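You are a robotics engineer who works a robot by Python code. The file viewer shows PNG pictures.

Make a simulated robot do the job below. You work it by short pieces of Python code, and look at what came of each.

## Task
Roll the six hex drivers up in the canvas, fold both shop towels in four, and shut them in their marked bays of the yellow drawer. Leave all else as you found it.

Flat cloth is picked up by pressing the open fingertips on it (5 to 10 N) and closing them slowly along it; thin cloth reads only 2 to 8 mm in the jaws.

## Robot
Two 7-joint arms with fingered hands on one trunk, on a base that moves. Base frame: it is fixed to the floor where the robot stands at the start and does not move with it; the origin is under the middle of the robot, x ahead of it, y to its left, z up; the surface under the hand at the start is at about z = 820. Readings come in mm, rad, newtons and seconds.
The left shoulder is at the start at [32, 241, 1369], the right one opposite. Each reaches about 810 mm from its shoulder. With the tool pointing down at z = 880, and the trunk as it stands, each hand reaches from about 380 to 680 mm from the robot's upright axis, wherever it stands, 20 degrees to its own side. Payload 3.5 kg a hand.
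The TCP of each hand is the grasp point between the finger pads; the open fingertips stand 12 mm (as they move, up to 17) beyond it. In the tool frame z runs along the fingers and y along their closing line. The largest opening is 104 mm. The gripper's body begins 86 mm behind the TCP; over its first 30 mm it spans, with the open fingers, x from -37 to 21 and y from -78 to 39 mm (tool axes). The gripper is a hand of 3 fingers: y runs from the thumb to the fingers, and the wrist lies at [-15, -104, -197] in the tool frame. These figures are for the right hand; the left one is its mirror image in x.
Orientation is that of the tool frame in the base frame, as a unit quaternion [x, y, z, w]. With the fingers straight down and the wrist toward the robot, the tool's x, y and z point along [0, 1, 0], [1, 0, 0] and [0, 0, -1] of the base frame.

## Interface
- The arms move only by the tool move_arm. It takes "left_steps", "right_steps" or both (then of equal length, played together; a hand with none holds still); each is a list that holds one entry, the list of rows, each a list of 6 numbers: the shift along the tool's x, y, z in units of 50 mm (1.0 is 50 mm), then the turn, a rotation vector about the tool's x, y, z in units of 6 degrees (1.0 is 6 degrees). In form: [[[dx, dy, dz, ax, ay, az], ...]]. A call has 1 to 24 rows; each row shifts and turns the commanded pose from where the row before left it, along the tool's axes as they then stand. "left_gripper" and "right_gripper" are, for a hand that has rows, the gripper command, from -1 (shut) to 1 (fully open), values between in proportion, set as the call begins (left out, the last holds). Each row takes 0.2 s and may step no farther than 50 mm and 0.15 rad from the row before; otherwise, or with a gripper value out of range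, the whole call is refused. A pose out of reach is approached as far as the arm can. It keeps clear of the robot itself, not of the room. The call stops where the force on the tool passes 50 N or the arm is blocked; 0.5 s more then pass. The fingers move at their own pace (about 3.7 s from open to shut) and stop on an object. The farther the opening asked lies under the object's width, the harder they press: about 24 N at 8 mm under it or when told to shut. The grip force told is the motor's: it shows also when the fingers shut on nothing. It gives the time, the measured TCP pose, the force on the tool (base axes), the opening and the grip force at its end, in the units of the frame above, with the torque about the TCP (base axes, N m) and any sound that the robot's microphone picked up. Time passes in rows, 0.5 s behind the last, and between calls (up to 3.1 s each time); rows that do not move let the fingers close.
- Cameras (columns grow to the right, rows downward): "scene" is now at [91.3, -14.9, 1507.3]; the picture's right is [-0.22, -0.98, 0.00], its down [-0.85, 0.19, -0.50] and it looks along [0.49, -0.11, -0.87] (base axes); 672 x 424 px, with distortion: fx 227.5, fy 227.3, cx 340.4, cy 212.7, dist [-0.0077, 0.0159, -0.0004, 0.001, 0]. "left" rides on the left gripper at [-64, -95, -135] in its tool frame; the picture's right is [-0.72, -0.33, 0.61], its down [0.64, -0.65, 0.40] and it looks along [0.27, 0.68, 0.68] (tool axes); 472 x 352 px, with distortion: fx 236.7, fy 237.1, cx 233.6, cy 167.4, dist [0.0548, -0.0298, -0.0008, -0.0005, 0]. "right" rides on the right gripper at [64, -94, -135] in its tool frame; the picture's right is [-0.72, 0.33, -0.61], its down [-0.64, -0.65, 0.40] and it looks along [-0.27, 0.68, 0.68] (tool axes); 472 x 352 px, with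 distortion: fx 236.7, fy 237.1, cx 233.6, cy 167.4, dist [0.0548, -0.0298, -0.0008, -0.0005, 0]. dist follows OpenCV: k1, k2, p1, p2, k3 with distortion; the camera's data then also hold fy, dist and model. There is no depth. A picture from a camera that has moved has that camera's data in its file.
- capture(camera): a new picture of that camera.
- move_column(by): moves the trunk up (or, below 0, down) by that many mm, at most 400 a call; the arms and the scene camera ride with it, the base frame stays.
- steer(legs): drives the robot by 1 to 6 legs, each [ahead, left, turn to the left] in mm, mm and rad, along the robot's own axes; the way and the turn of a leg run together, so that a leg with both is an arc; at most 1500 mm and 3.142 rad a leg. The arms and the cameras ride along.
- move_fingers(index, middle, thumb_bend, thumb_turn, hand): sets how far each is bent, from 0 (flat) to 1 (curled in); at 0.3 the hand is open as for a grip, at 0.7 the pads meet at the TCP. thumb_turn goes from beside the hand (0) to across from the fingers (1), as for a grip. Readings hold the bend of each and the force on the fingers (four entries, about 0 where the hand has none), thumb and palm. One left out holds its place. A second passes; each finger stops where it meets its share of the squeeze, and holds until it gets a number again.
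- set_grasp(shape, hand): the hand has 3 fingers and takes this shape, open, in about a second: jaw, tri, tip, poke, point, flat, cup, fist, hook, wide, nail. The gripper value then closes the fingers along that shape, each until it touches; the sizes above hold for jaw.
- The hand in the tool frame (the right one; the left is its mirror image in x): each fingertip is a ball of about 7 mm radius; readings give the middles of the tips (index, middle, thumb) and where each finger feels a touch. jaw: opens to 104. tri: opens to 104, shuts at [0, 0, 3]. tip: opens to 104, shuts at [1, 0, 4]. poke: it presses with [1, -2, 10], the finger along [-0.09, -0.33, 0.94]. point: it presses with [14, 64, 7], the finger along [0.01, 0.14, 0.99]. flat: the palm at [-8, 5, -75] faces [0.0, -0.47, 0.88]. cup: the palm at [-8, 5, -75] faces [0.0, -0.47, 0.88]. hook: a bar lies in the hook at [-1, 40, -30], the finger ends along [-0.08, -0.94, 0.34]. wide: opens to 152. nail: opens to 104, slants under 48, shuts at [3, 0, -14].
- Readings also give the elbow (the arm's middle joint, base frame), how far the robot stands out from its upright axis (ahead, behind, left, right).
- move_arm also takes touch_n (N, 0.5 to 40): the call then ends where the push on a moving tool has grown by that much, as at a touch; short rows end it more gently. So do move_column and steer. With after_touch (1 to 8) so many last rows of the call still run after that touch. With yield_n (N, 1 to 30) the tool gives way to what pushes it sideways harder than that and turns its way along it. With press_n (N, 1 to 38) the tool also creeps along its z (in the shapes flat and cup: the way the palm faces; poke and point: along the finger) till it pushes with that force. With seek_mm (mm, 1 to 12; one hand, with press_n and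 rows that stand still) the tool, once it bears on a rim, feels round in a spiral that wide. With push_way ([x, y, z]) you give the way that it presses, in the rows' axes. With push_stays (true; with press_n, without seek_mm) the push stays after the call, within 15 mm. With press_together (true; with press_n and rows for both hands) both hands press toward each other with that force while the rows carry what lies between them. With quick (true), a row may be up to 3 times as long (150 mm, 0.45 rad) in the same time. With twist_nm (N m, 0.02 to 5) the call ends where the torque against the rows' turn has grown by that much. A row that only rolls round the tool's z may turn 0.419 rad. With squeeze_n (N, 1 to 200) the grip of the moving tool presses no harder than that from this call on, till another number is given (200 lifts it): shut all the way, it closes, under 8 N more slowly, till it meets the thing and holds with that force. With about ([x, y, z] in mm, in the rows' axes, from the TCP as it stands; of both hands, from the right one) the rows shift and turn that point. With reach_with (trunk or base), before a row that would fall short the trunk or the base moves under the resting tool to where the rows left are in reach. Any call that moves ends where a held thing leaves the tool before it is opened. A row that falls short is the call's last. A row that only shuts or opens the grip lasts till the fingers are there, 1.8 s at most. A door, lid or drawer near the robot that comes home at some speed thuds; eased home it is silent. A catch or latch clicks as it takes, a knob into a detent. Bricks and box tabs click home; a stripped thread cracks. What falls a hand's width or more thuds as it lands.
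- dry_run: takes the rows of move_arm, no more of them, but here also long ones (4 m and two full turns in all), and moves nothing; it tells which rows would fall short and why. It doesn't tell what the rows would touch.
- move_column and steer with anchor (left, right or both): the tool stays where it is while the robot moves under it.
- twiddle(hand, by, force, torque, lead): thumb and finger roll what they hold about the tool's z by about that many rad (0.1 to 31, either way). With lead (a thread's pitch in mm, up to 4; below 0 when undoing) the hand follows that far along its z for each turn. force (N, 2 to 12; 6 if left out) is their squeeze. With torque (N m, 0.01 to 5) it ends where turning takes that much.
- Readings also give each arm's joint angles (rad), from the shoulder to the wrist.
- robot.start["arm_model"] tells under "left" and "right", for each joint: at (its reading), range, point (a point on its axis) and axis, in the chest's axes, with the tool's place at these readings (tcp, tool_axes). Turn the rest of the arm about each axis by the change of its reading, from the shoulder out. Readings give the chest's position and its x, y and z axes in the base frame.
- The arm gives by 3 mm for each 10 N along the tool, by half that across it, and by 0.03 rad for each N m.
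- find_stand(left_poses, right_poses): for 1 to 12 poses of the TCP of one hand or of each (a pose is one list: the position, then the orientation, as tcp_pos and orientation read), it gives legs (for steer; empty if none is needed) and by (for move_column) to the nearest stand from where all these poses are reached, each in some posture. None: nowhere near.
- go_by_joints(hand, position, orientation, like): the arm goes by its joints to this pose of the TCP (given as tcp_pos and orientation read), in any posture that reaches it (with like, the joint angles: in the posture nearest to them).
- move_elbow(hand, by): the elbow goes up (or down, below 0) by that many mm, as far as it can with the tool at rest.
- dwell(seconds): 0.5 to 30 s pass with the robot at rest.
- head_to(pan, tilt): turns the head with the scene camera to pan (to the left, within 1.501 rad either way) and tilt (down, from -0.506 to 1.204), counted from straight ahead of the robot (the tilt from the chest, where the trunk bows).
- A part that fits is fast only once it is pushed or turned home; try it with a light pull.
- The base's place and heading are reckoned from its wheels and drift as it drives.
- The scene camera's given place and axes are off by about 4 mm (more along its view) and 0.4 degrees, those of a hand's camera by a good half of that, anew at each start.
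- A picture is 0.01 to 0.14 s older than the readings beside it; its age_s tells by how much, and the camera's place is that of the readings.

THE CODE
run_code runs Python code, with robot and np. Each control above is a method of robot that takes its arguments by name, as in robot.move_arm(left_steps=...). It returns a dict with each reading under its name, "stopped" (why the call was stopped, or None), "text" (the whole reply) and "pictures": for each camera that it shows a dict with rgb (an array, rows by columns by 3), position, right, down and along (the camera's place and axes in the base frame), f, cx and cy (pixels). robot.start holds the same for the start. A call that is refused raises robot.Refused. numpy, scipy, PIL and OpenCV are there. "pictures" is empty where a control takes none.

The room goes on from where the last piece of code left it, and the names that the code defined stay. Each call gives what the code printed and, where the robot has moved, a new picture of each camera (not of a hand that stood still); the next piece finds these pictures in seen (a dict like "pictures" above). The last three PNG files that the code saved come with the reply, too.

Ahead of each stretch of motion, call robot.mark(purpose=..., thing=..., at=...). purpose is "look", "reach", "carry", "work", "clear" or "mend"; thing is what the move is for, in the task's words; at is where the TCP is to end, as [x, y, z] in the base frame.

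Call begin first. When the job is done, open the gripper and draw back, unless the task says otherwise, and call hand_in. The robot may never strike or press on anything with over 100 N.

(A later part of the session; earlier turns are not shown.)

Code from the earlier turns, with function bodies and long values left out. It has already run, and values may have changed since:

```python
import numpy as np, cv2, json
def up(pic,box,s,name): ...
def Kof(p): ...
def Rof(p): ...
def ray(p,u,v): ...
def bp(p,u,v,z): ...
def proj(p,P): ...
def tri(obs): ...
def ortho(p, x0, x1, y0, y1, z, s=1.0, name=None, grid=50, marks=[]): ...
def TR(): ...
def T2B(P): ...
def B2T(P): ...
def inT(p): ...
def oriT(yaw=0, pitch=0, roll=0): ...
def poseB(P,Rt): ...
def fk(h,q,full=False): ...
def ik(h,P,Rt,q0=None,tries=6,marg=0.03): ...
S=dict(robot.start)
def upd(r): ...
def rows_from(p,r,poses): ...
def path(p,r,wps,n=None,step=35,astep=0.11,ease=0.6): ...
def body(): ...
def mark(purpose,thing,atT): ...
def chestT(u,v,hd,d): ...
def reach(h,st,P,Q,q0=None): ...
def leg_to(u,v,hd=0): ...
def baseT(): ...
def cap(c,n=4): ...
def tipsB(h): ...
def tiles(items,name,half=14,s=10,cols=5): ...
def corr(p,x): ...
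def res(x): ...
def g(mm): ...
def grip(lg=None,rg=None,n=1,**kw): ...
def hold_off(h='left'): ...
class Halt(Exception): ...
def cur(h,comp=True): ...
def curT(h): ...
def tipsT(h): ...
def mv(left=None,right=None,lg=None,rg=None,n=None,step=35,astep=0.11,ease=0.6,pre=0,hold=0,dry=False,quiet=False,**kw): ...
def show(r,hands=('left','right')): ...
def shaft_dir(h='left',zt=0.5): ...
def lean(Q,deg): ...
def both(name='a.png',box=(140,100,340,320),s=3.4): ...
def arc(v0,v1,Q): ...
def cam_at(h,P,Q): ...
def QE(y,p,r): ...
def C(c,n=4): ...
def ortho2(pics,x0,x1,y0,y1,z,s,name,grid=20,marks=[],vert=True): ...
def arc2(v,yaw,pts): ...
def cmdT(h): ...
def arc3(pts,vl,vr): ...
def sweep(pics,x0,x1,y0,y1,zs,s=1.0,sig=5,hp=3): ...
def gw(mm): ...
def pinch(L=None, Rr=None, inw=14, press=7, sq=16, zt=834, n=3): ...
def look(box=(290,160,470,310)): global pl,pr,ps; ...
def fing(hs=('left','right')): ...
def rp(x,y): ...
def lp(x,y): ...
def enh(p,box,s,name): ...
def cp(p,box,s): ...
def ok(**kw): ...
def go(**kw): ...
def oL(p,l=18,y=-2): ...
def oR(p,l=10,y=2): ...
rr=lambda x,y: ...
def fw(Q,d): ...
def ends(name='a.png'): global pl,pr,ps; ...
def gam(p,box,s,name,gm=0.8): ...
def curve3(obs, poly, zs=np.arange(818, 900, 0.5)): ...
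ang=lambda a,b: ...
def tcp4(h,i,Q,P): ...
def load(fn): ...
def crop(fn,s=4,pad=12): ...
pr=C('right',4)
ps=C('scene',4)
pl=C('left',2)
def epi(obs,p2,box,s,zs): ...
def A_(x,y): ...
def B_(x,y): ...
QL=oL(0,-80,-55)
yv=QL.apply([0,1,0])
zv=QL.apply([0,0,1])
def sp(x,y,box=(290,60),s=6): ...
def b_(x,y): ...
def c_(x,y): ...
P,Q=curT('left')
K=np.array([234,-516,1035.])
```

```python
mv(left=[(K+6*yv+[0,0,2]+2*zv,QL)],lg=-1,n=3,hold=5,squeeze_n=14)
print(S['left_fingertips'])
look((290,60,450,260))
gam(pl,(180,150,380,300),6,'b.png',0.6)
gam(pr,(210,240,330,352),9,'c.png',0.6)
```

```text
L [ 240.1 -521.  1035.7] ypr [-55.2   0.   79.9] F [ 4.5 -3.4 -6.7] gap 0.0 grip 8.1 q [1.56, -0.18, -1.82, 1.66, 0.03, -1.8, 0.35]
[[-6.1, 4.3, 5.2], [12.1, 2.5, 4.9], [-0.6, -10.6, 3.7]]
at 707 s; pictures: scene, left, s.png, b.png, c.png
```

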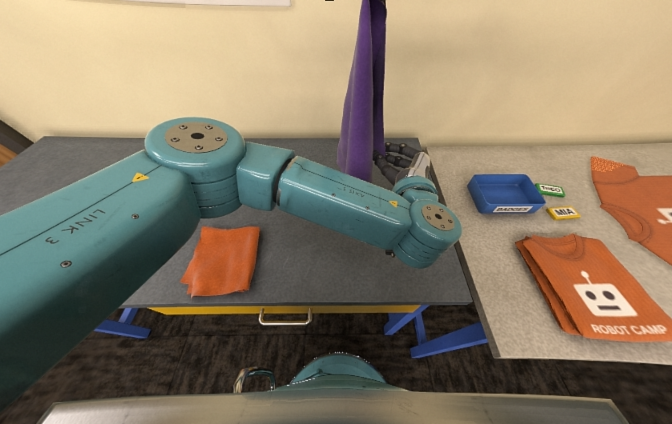

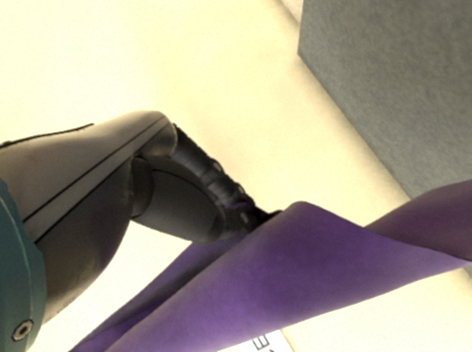

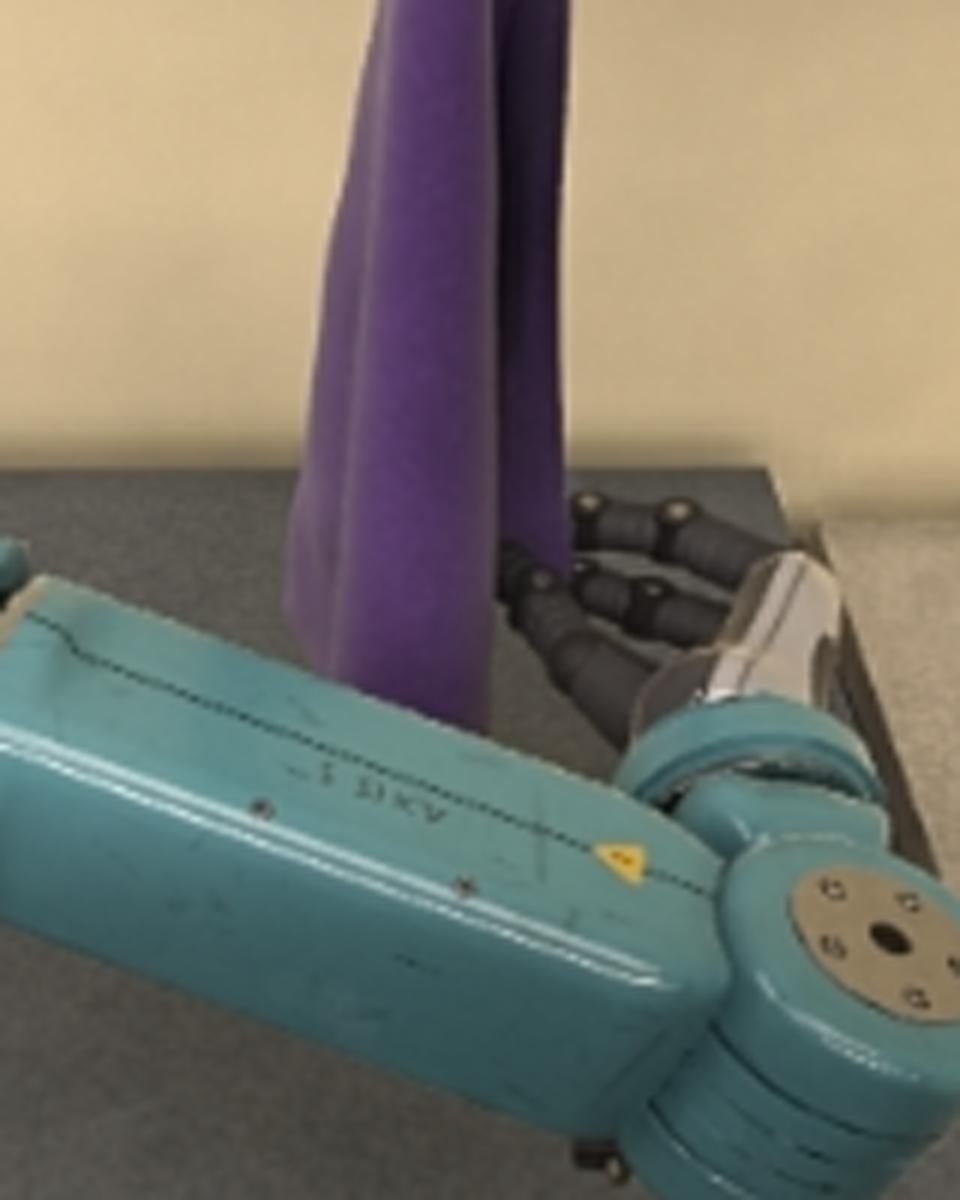

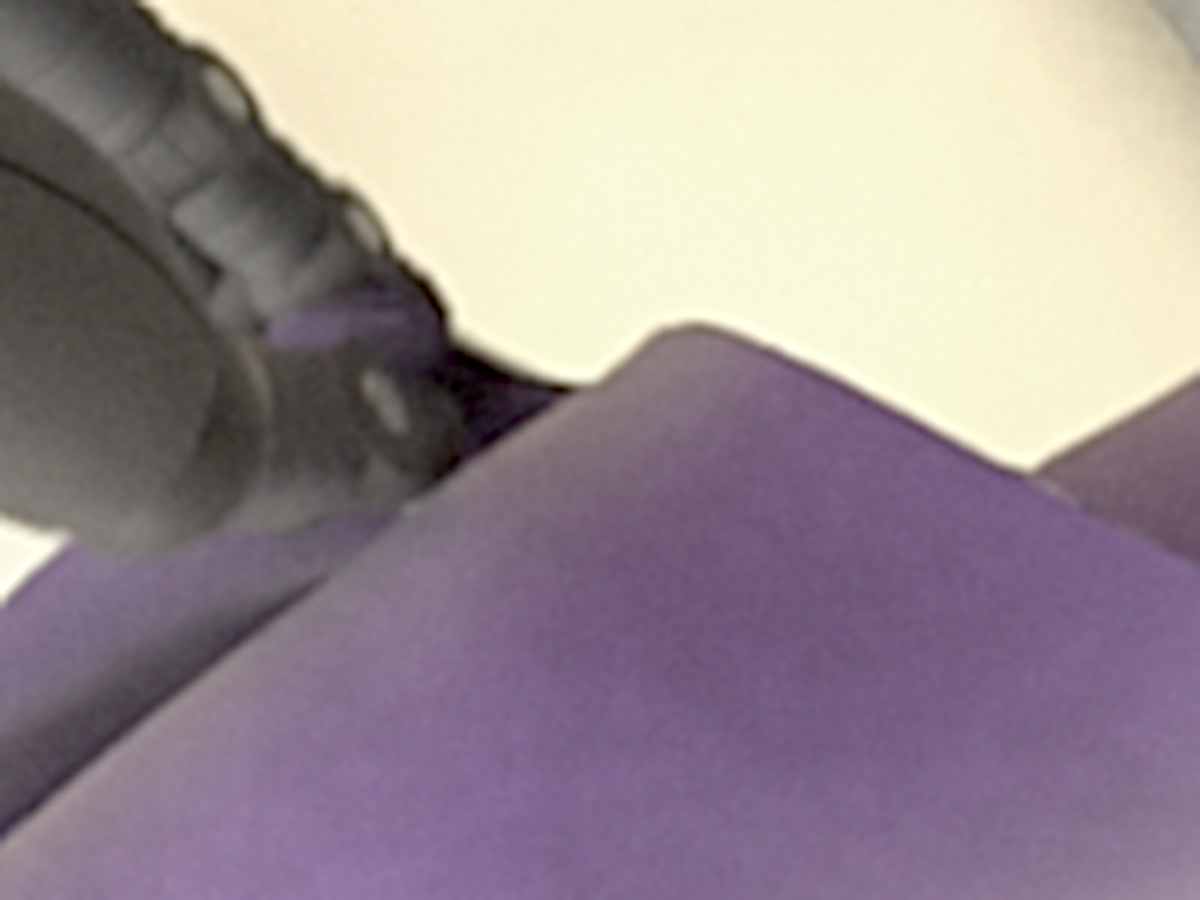

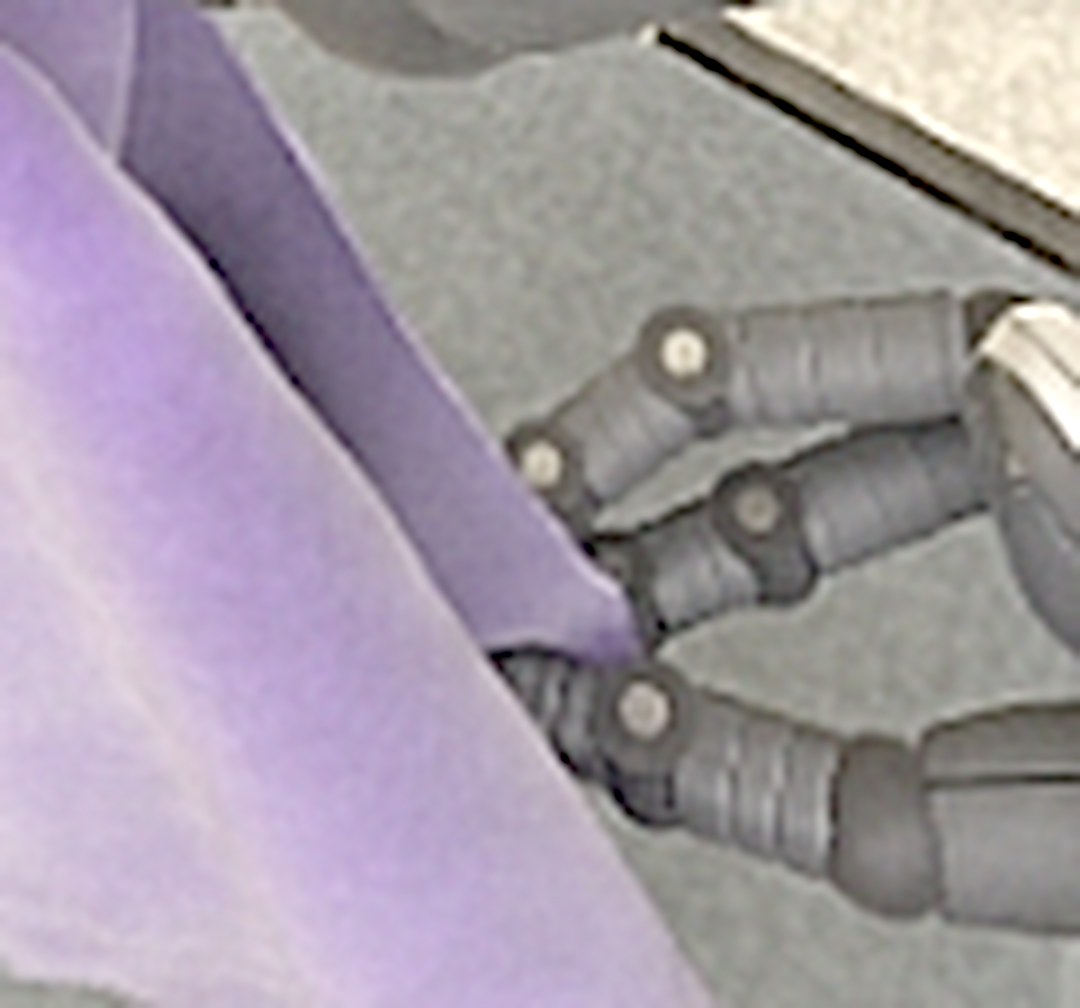

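```python
print(baseT(), S['chest position'], S['trunk travel left (down, up)'])
def thR(Q):
    t=Q.apply([0,0,1]); n=-Q.apply([0,1,0]); d=np.array([0,1,0.]); m=n-(n@d)/(1+t@d)*(t+d); return np.degrees(np.arctan2(m[2],m[0])).round(0)
for a in [(0,50,-70),(0,0,-70),(30,30,-45),(45,45,-20),(45,45,-40),(60,45,0),(60,30,-30),(60,60,-20),(75,50,0)]:
    Q=oR(*a); print(a,thR(Q),Q.apply([-15,-104,-197]).round(0),Q.apply([0,0,1]).round(2))
```

```text
(array([-274. , -430.8]), np.float64(-0.19448097013848129)) [162.8, -399.5, 1198.4] [-293.0, 461.0]
(0, 50, -70) 151.0 [-186.   43.  115.] [ 0.7  0.3 -0.6]
(0, 0, -70) 110.0 [-50.  93. 197.] [ 0.  0. -1.]
(30, 30, -45) 129.0 [-85. -73. 193.] [ 0.1  0.7 -0.8]
(45, 45, -20) 129.0 [ -35. -147.  165.] [-0.2  0.8 -0.5]
(45, 45, -40) 124.0 [ -83. -126.  165.] [ 0.1  0.9 -0.5]
(60, 45, 0) 120.0 [  59. -150.  154.] [-0.6  0.7 -0.3]
(60, 30, -30) 112.0 [  22. -141.  172.] [-0.4  0.8 -0.4]
(60, 60, -20) 117.0 [ -40. -175.  133.] [-0.1  1.  -0.2]
(75, 50, 0) 105.0 [  84. -161.  130.] [-0.6  0.8 -0.2]
at 707 s; pictures: none, as the robot has not moved
```

```python
QR=oR(45,45,-40); QL2=oriT(-100,15,0)
for P in ([-62,-555,1092],[40,-555,975],[250,-555,950],[330,-555,880],[50,-555,860]):
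    print('R',P,reach('right',(-345,-430,0,170),P,QR)[0].round(1),'L',reach('left',(-345,-430,0,170),[P[0],P[1]+250,P[2]],QL2)[0].round(1))
WL=[([170,-500,1060],oL(0,-60,-65)),([130,-410,1100],oL(5,-30,-82)),([120,-305,1160],QL2)]
WR=[([220,-520,1265],oR(15,48,-60)),([170,-545,1220],oR(30,46,-50)),([120,-550,1160],QR)]
mv(left=WL,right=WR,n=16,dry=True)
a=path(*cur('left'),[(T2B(p),TR()*q) for p,q in WL],16,35,.11,.6); b=path(*cur('right'),[(T2B(p),TR()*q) for p,q in WR],16,35,.11,.6)
print([int(np.linalg.norm(x[0]-y[0])) for x,y in zip(a,b)])
print([int(np.linalg.norm(x[0]+x[1].apply([15,-104,-197])-y[0]-y[1].apply([-15,-104,-197]))) for x,y in zip(a,b)])
```

```text
R [-62, -555, 1092] 67.8 L 0.0
R [40, -555, 975] 3.7 L 0.0
R [250, -555, 950] 0.0 L 0.0
R [330, -555, 880] 0.0 L 46.6
R [50, -555, 860] 0.0 L 0.0
16 rows every row is in reach
left fingertips at the last pose, as now bent (base frame): [[528.0, -425.0, 1154.0], [543.0, -432.0, 1153.0], [541.0, -418.0, 1157.0]]
right fingertips at the last pose, as now bent (base frame): [[442.0, -650.0, 1159.0], [422.0, -644.0, 1155.0], [432.0, -642.0, 1164.0]]
[240, 235, 230, 223, 215, 207, 199, 192, 188, 189, 193, 200, 209, 220, 232, 244]
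[307, 290, 274, 258, 244, 235, 237, 250, 275, 302, 325, 348, 371, 393, 413, 433]
at 708 s; pictures: scene
```

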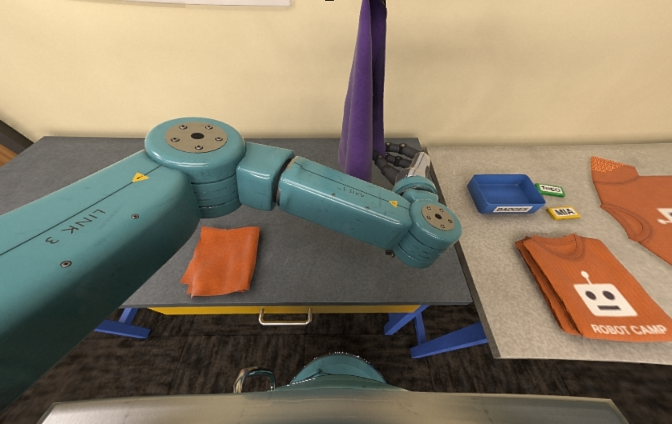

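```python
mark('work','purple shop towel',[120,-305,1160])
mv(left=WL,right=WR,n=16,hold=2)
look((160,0,520,320))
```

```text
L [ 121.  -304.6 1158.9] ypr [-100.2   15.     0.2] F [ 0.4 -1.6 -2.2] gap 0.0 grip 14.5 q [1.74, 0.6, -0.98, 1.83, 1.94, -1.79, -0.38]
R [ 118.7 -549.4 1160.7] ypr [-40.4  45.2  44.8] F [2.8 2.  2.2] gap 0.0 grip 13.3 q [2.12, 1.1, -1.48, 2.35, 1.75, -1.22, 2.56]
at 712 s; pictures: scene, right, left, a.png, s.png
```

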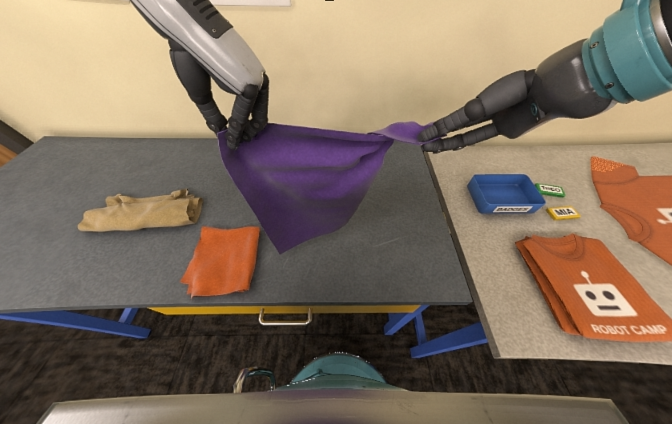

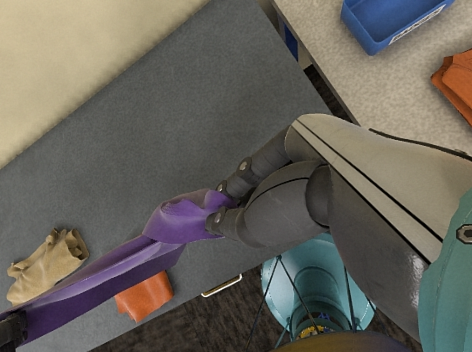

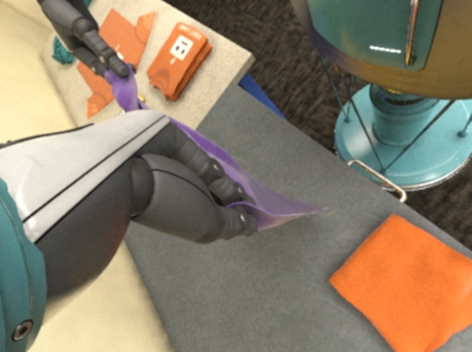

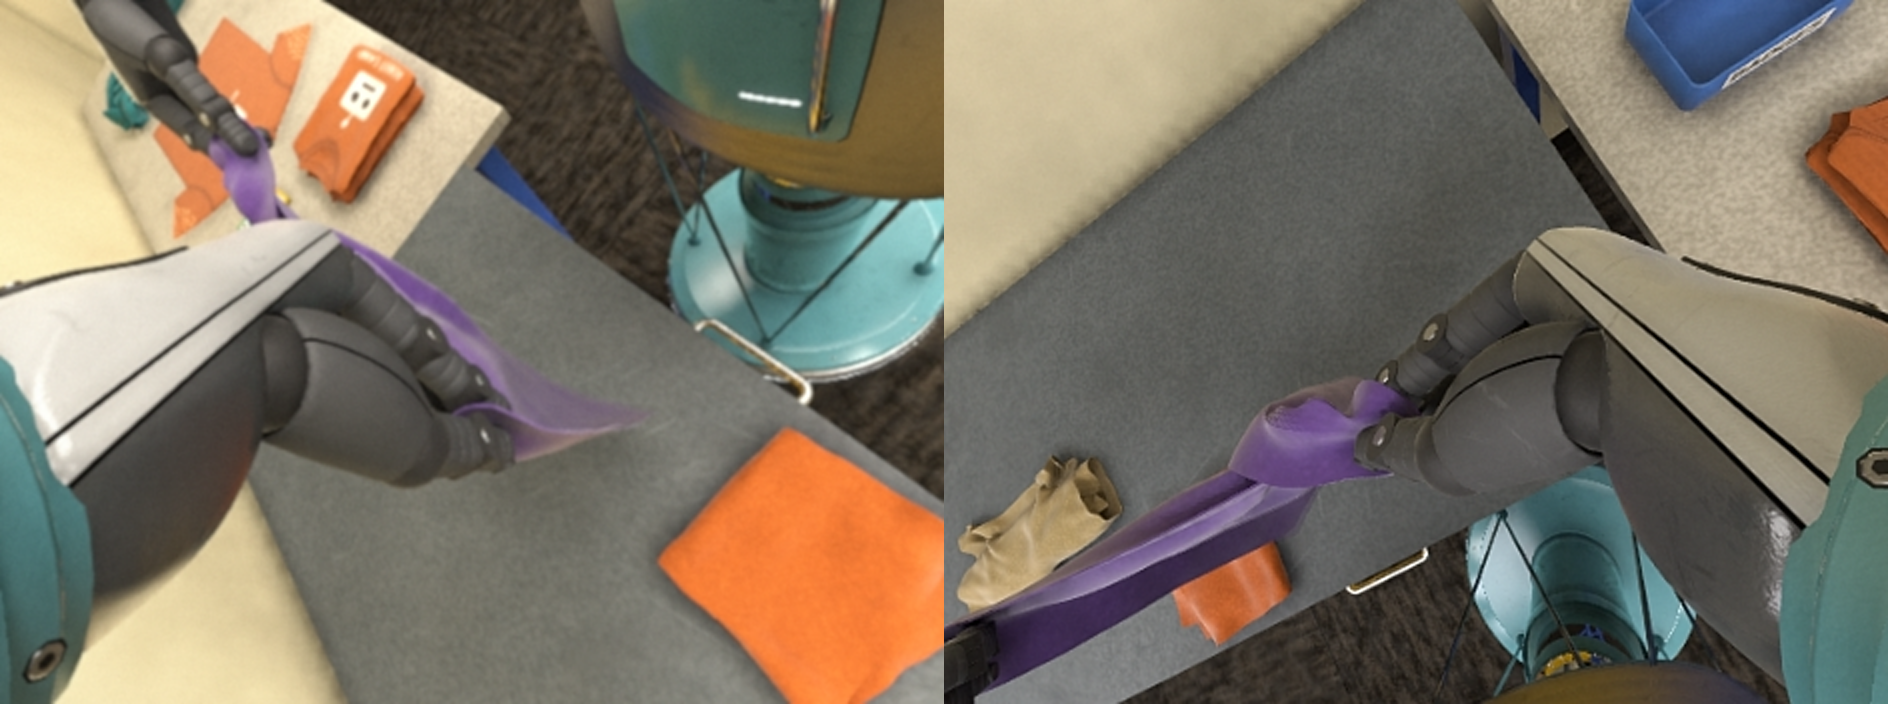

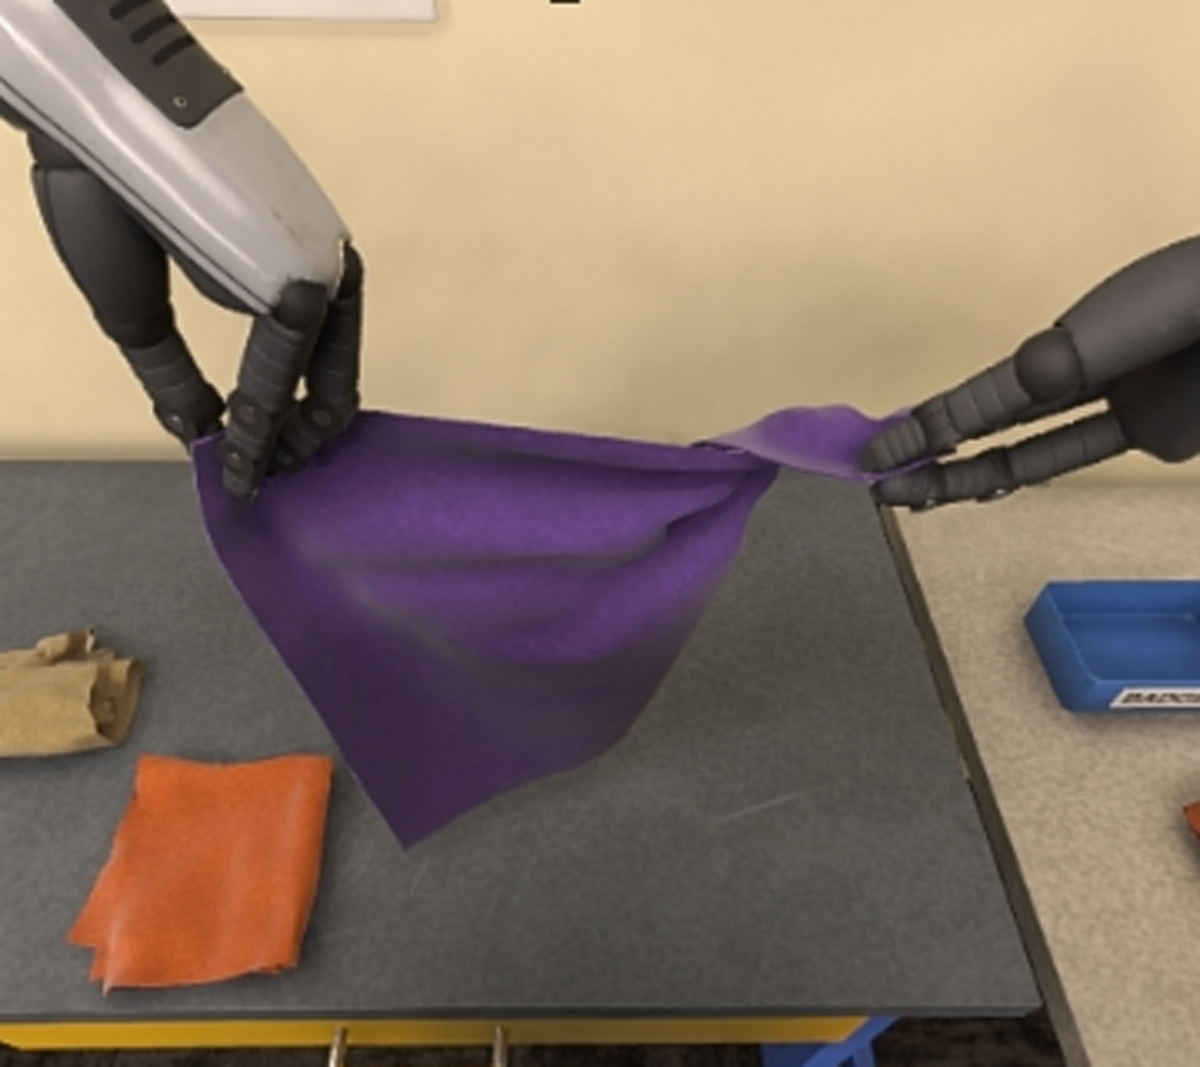

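```python
gam(ps,(330,100,450,200),9,'b.png',0.6)
gam(pr,(60,170,250,310),7,'c.png',0.6)
gam(pl,(80,50,340,250),5,'d.png',0.7)
def sp(x,y,box=(160,0),s=1200/360): return (ps,box[0]+(x+.5)/s-.5,box[1]+(y+.5)/s-.5)
print(tri([sp(405,850),lp(655,412)]))
```

```text
(array([  92.5, -311. ,  876.8]), [[-0.0, 0.0], [-0.1, 0.0]])
at 712 s; pictures: b.png, c.png, d.png
```

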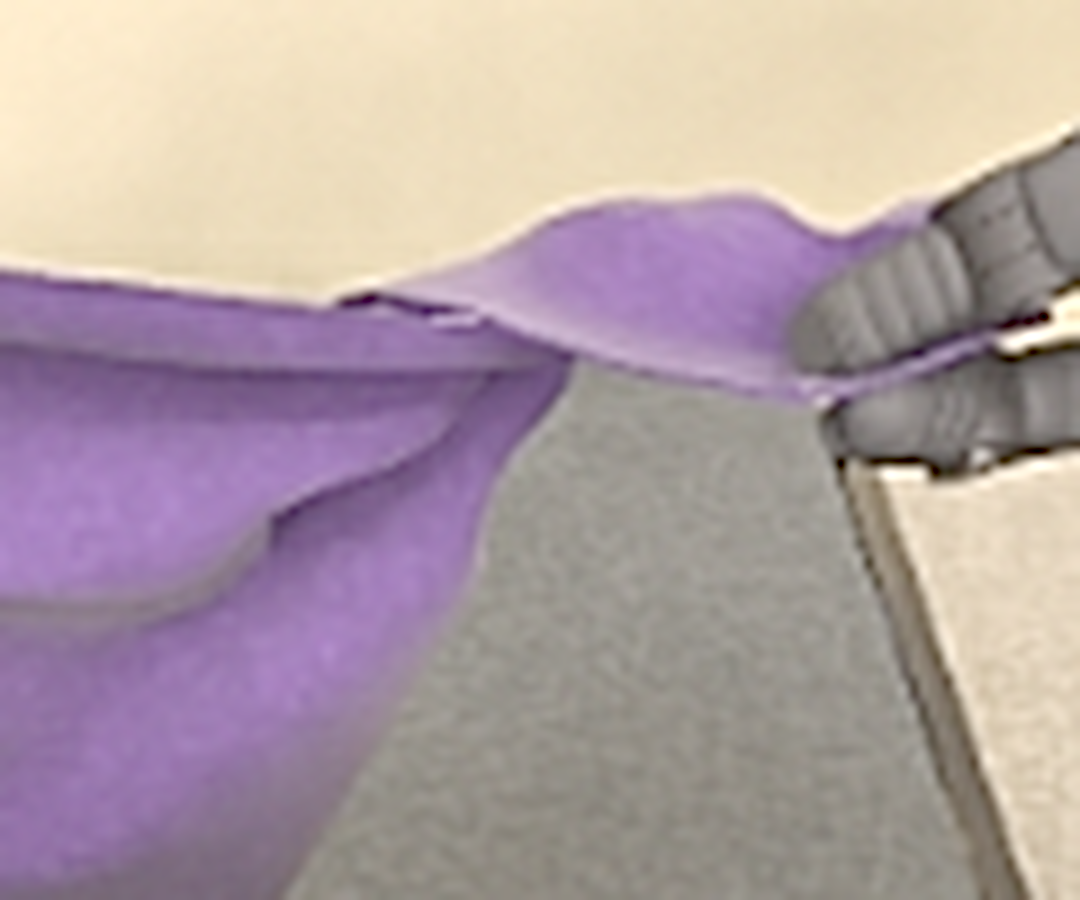

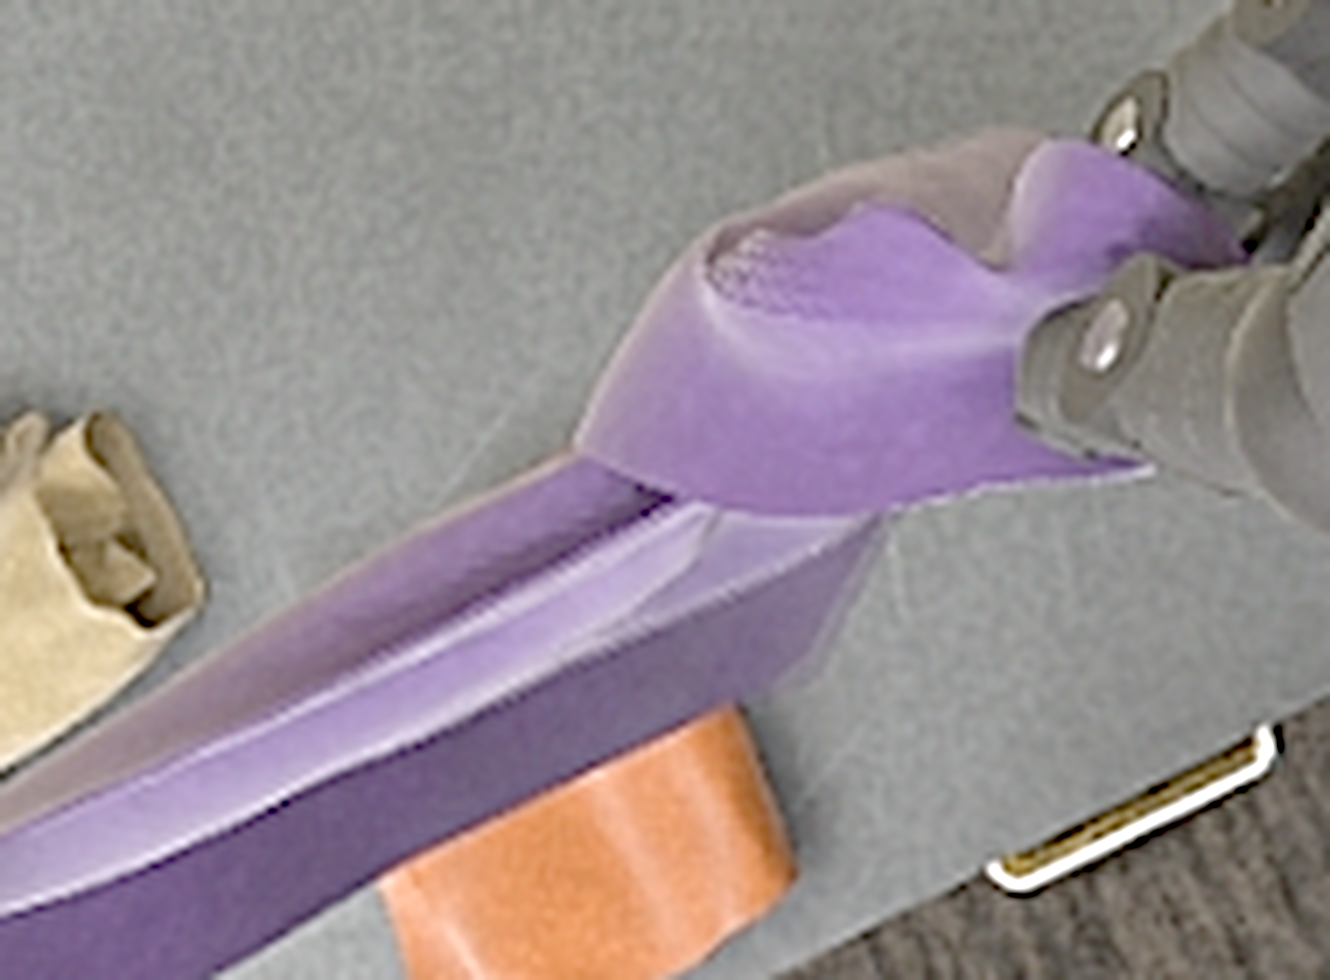

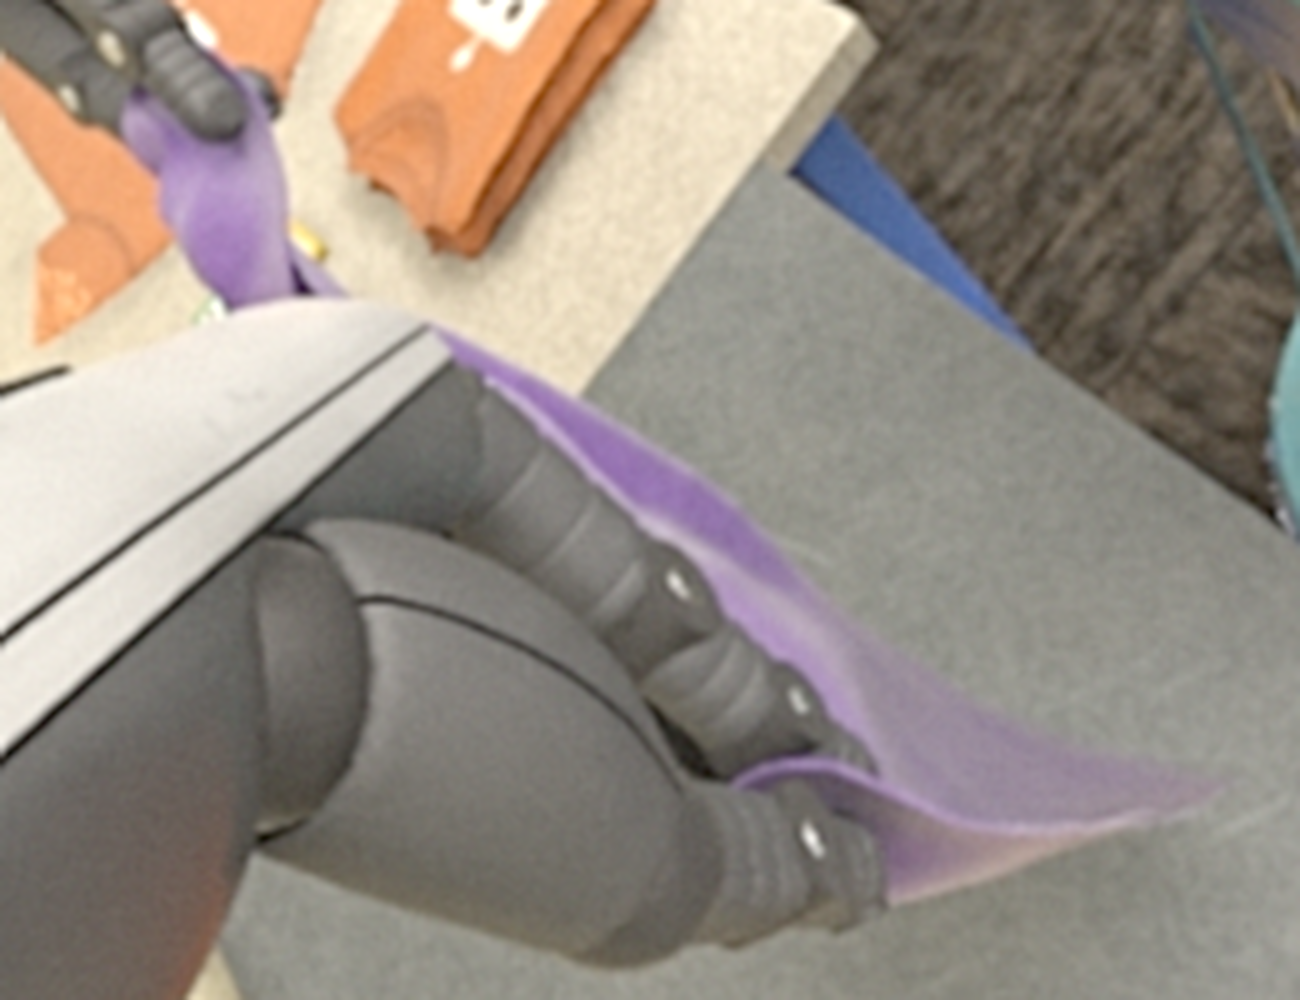

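```python
mark('mend','purple shop towel',[190,-400,1265])
go(left=[([170,-330,1260],QL2)],right=[([170,-570,1240],oR(25,50,-25))],n=7,quiet=True)
try: mv(right=[],rg=gw(40),n=3,quiet=True)
except Halt as e: print(e)
go(left=[([190,-390,1265],oL(0,45,0))],right=[([180,-610,1130],oR(10,60,-10)),([190,-570,1000],oR(0,70,0))],n=17,hold=3)
look((200,0,520,300))
```

```text
L [ 190.6 -390.3 1265. ] ypr [ -0.2   0.2 -45.2] F [-0.8  0.2  2.1] gap 0.0 grip 14.2 q [2.15, 0.82, -1.4, 2.02, 1.56, -1.04, 1.66]
R [ 191.5 -570.1 1000.8] ypr [-0.2  0.1 69.8] F [3.  0.9 3.3] gap 38.6 grip 0.1 q [1.2, 1.24, -1.5, 2.1, 1.09, -0.02, 1.48]
at 721 s; pictures: scene, right, left, a.png, s.png
```

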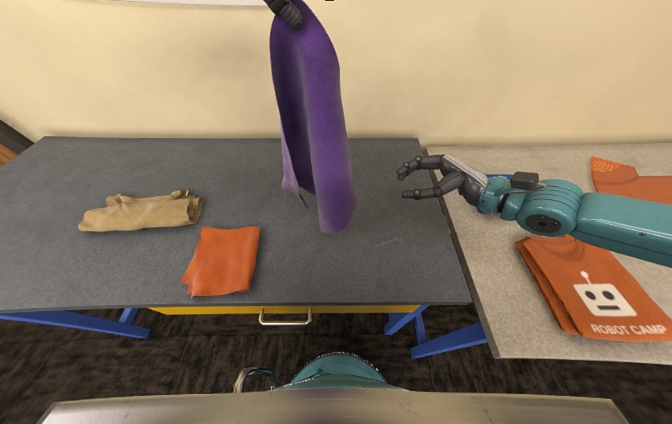

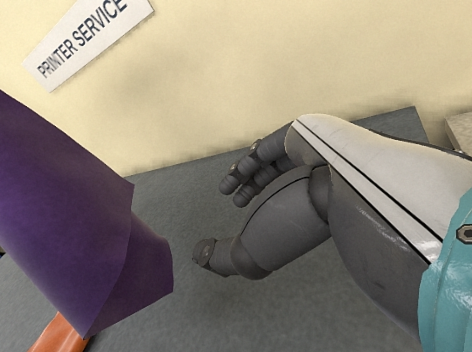

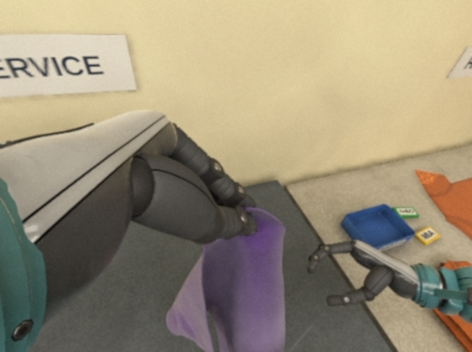

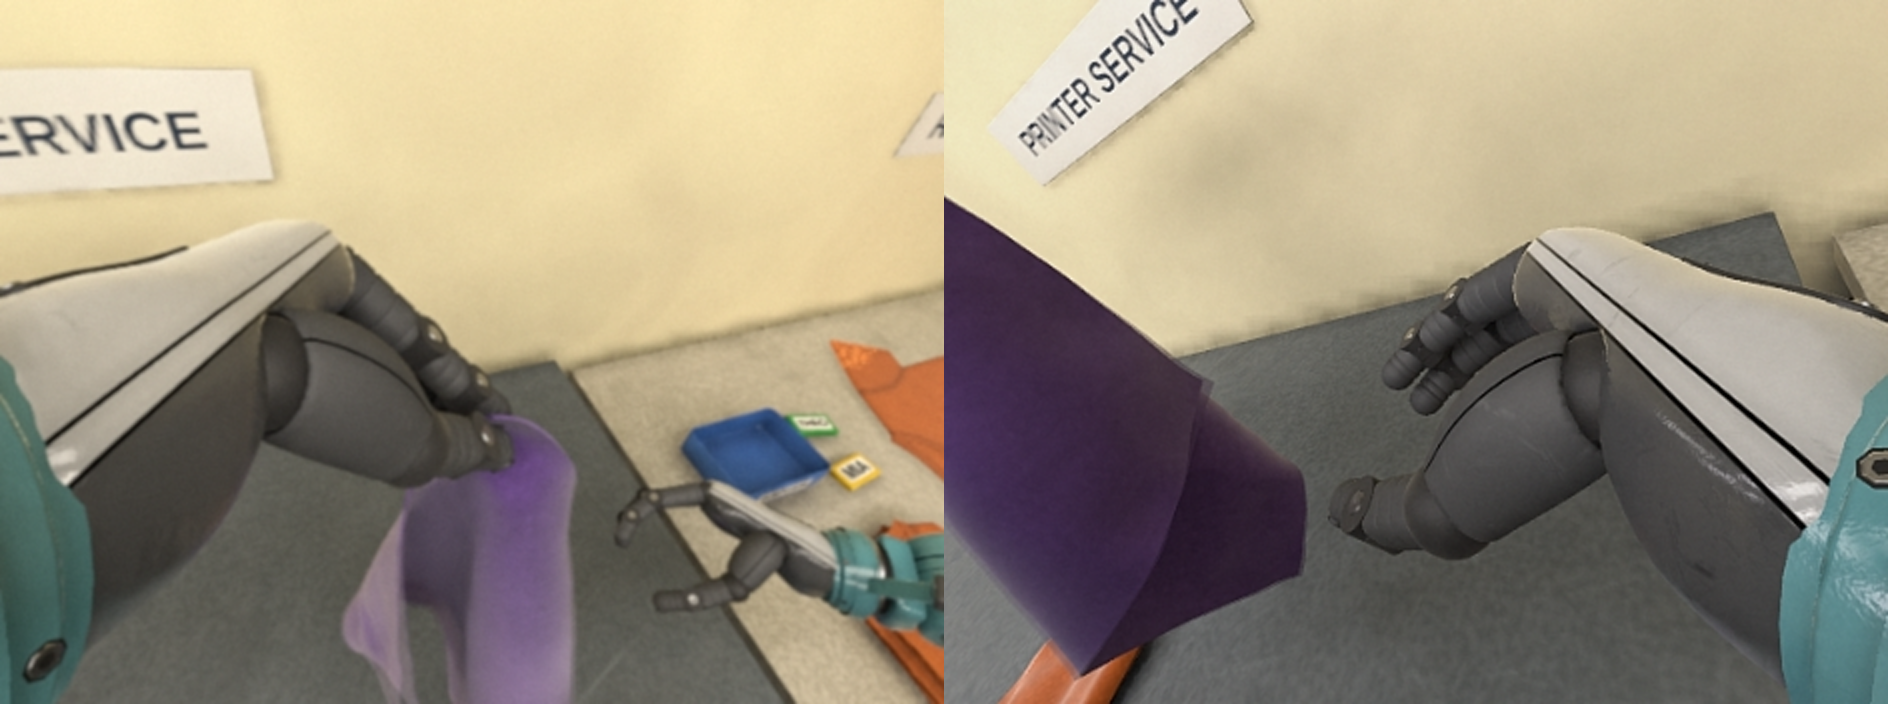

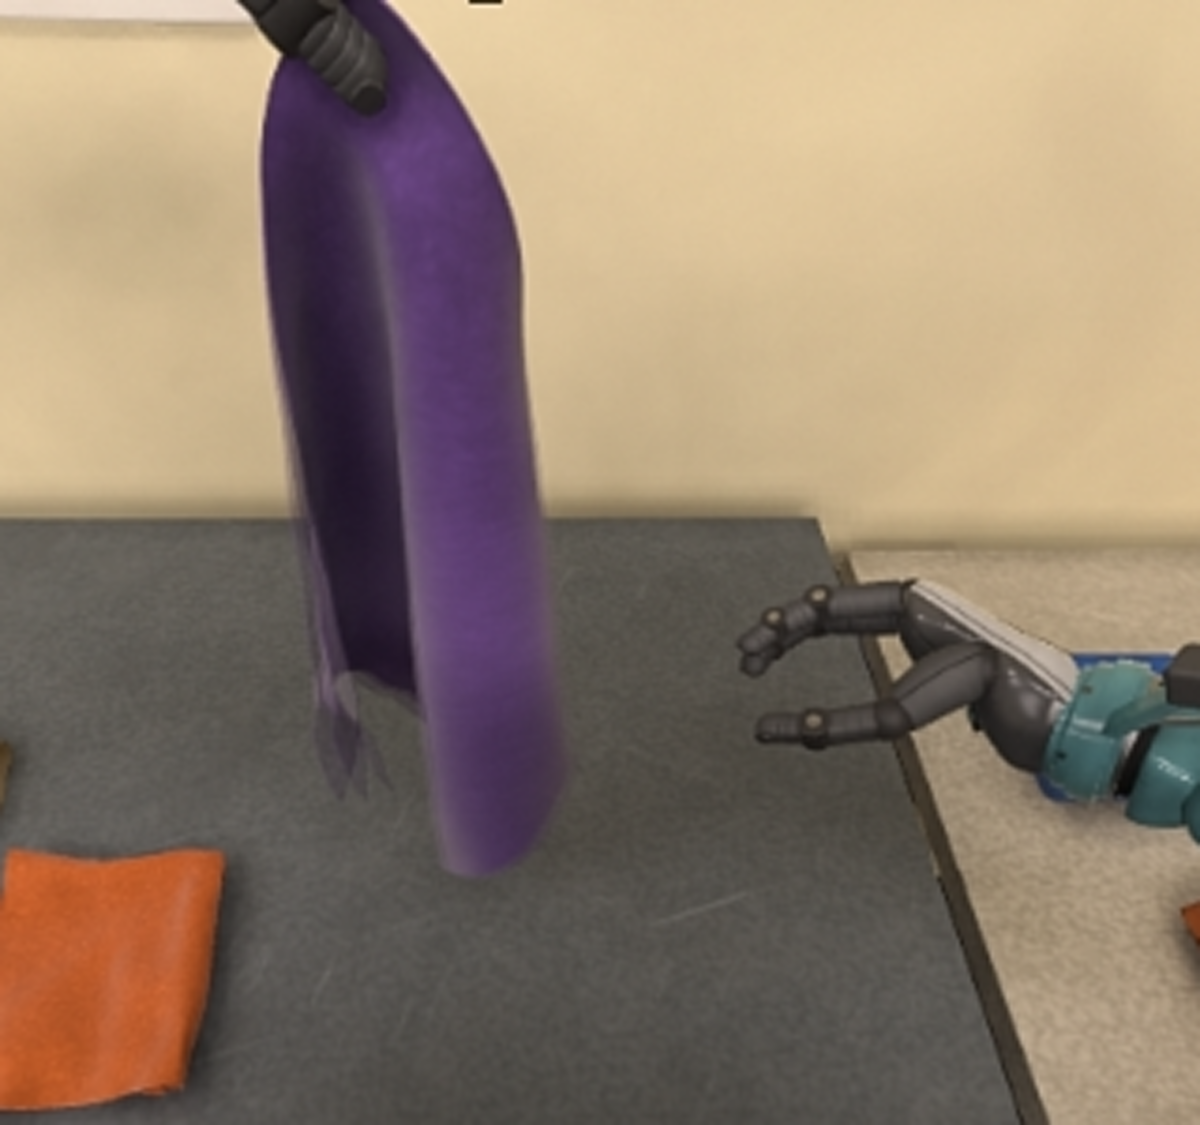

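```python
robot.dwell(seconds=2)
look((200,0,520,300))
gam(pr,(0,120,220,352),5,'b.png',0.55)
```

```text
at 727 s; pictures: scene, a.png, s.png, b.png
```

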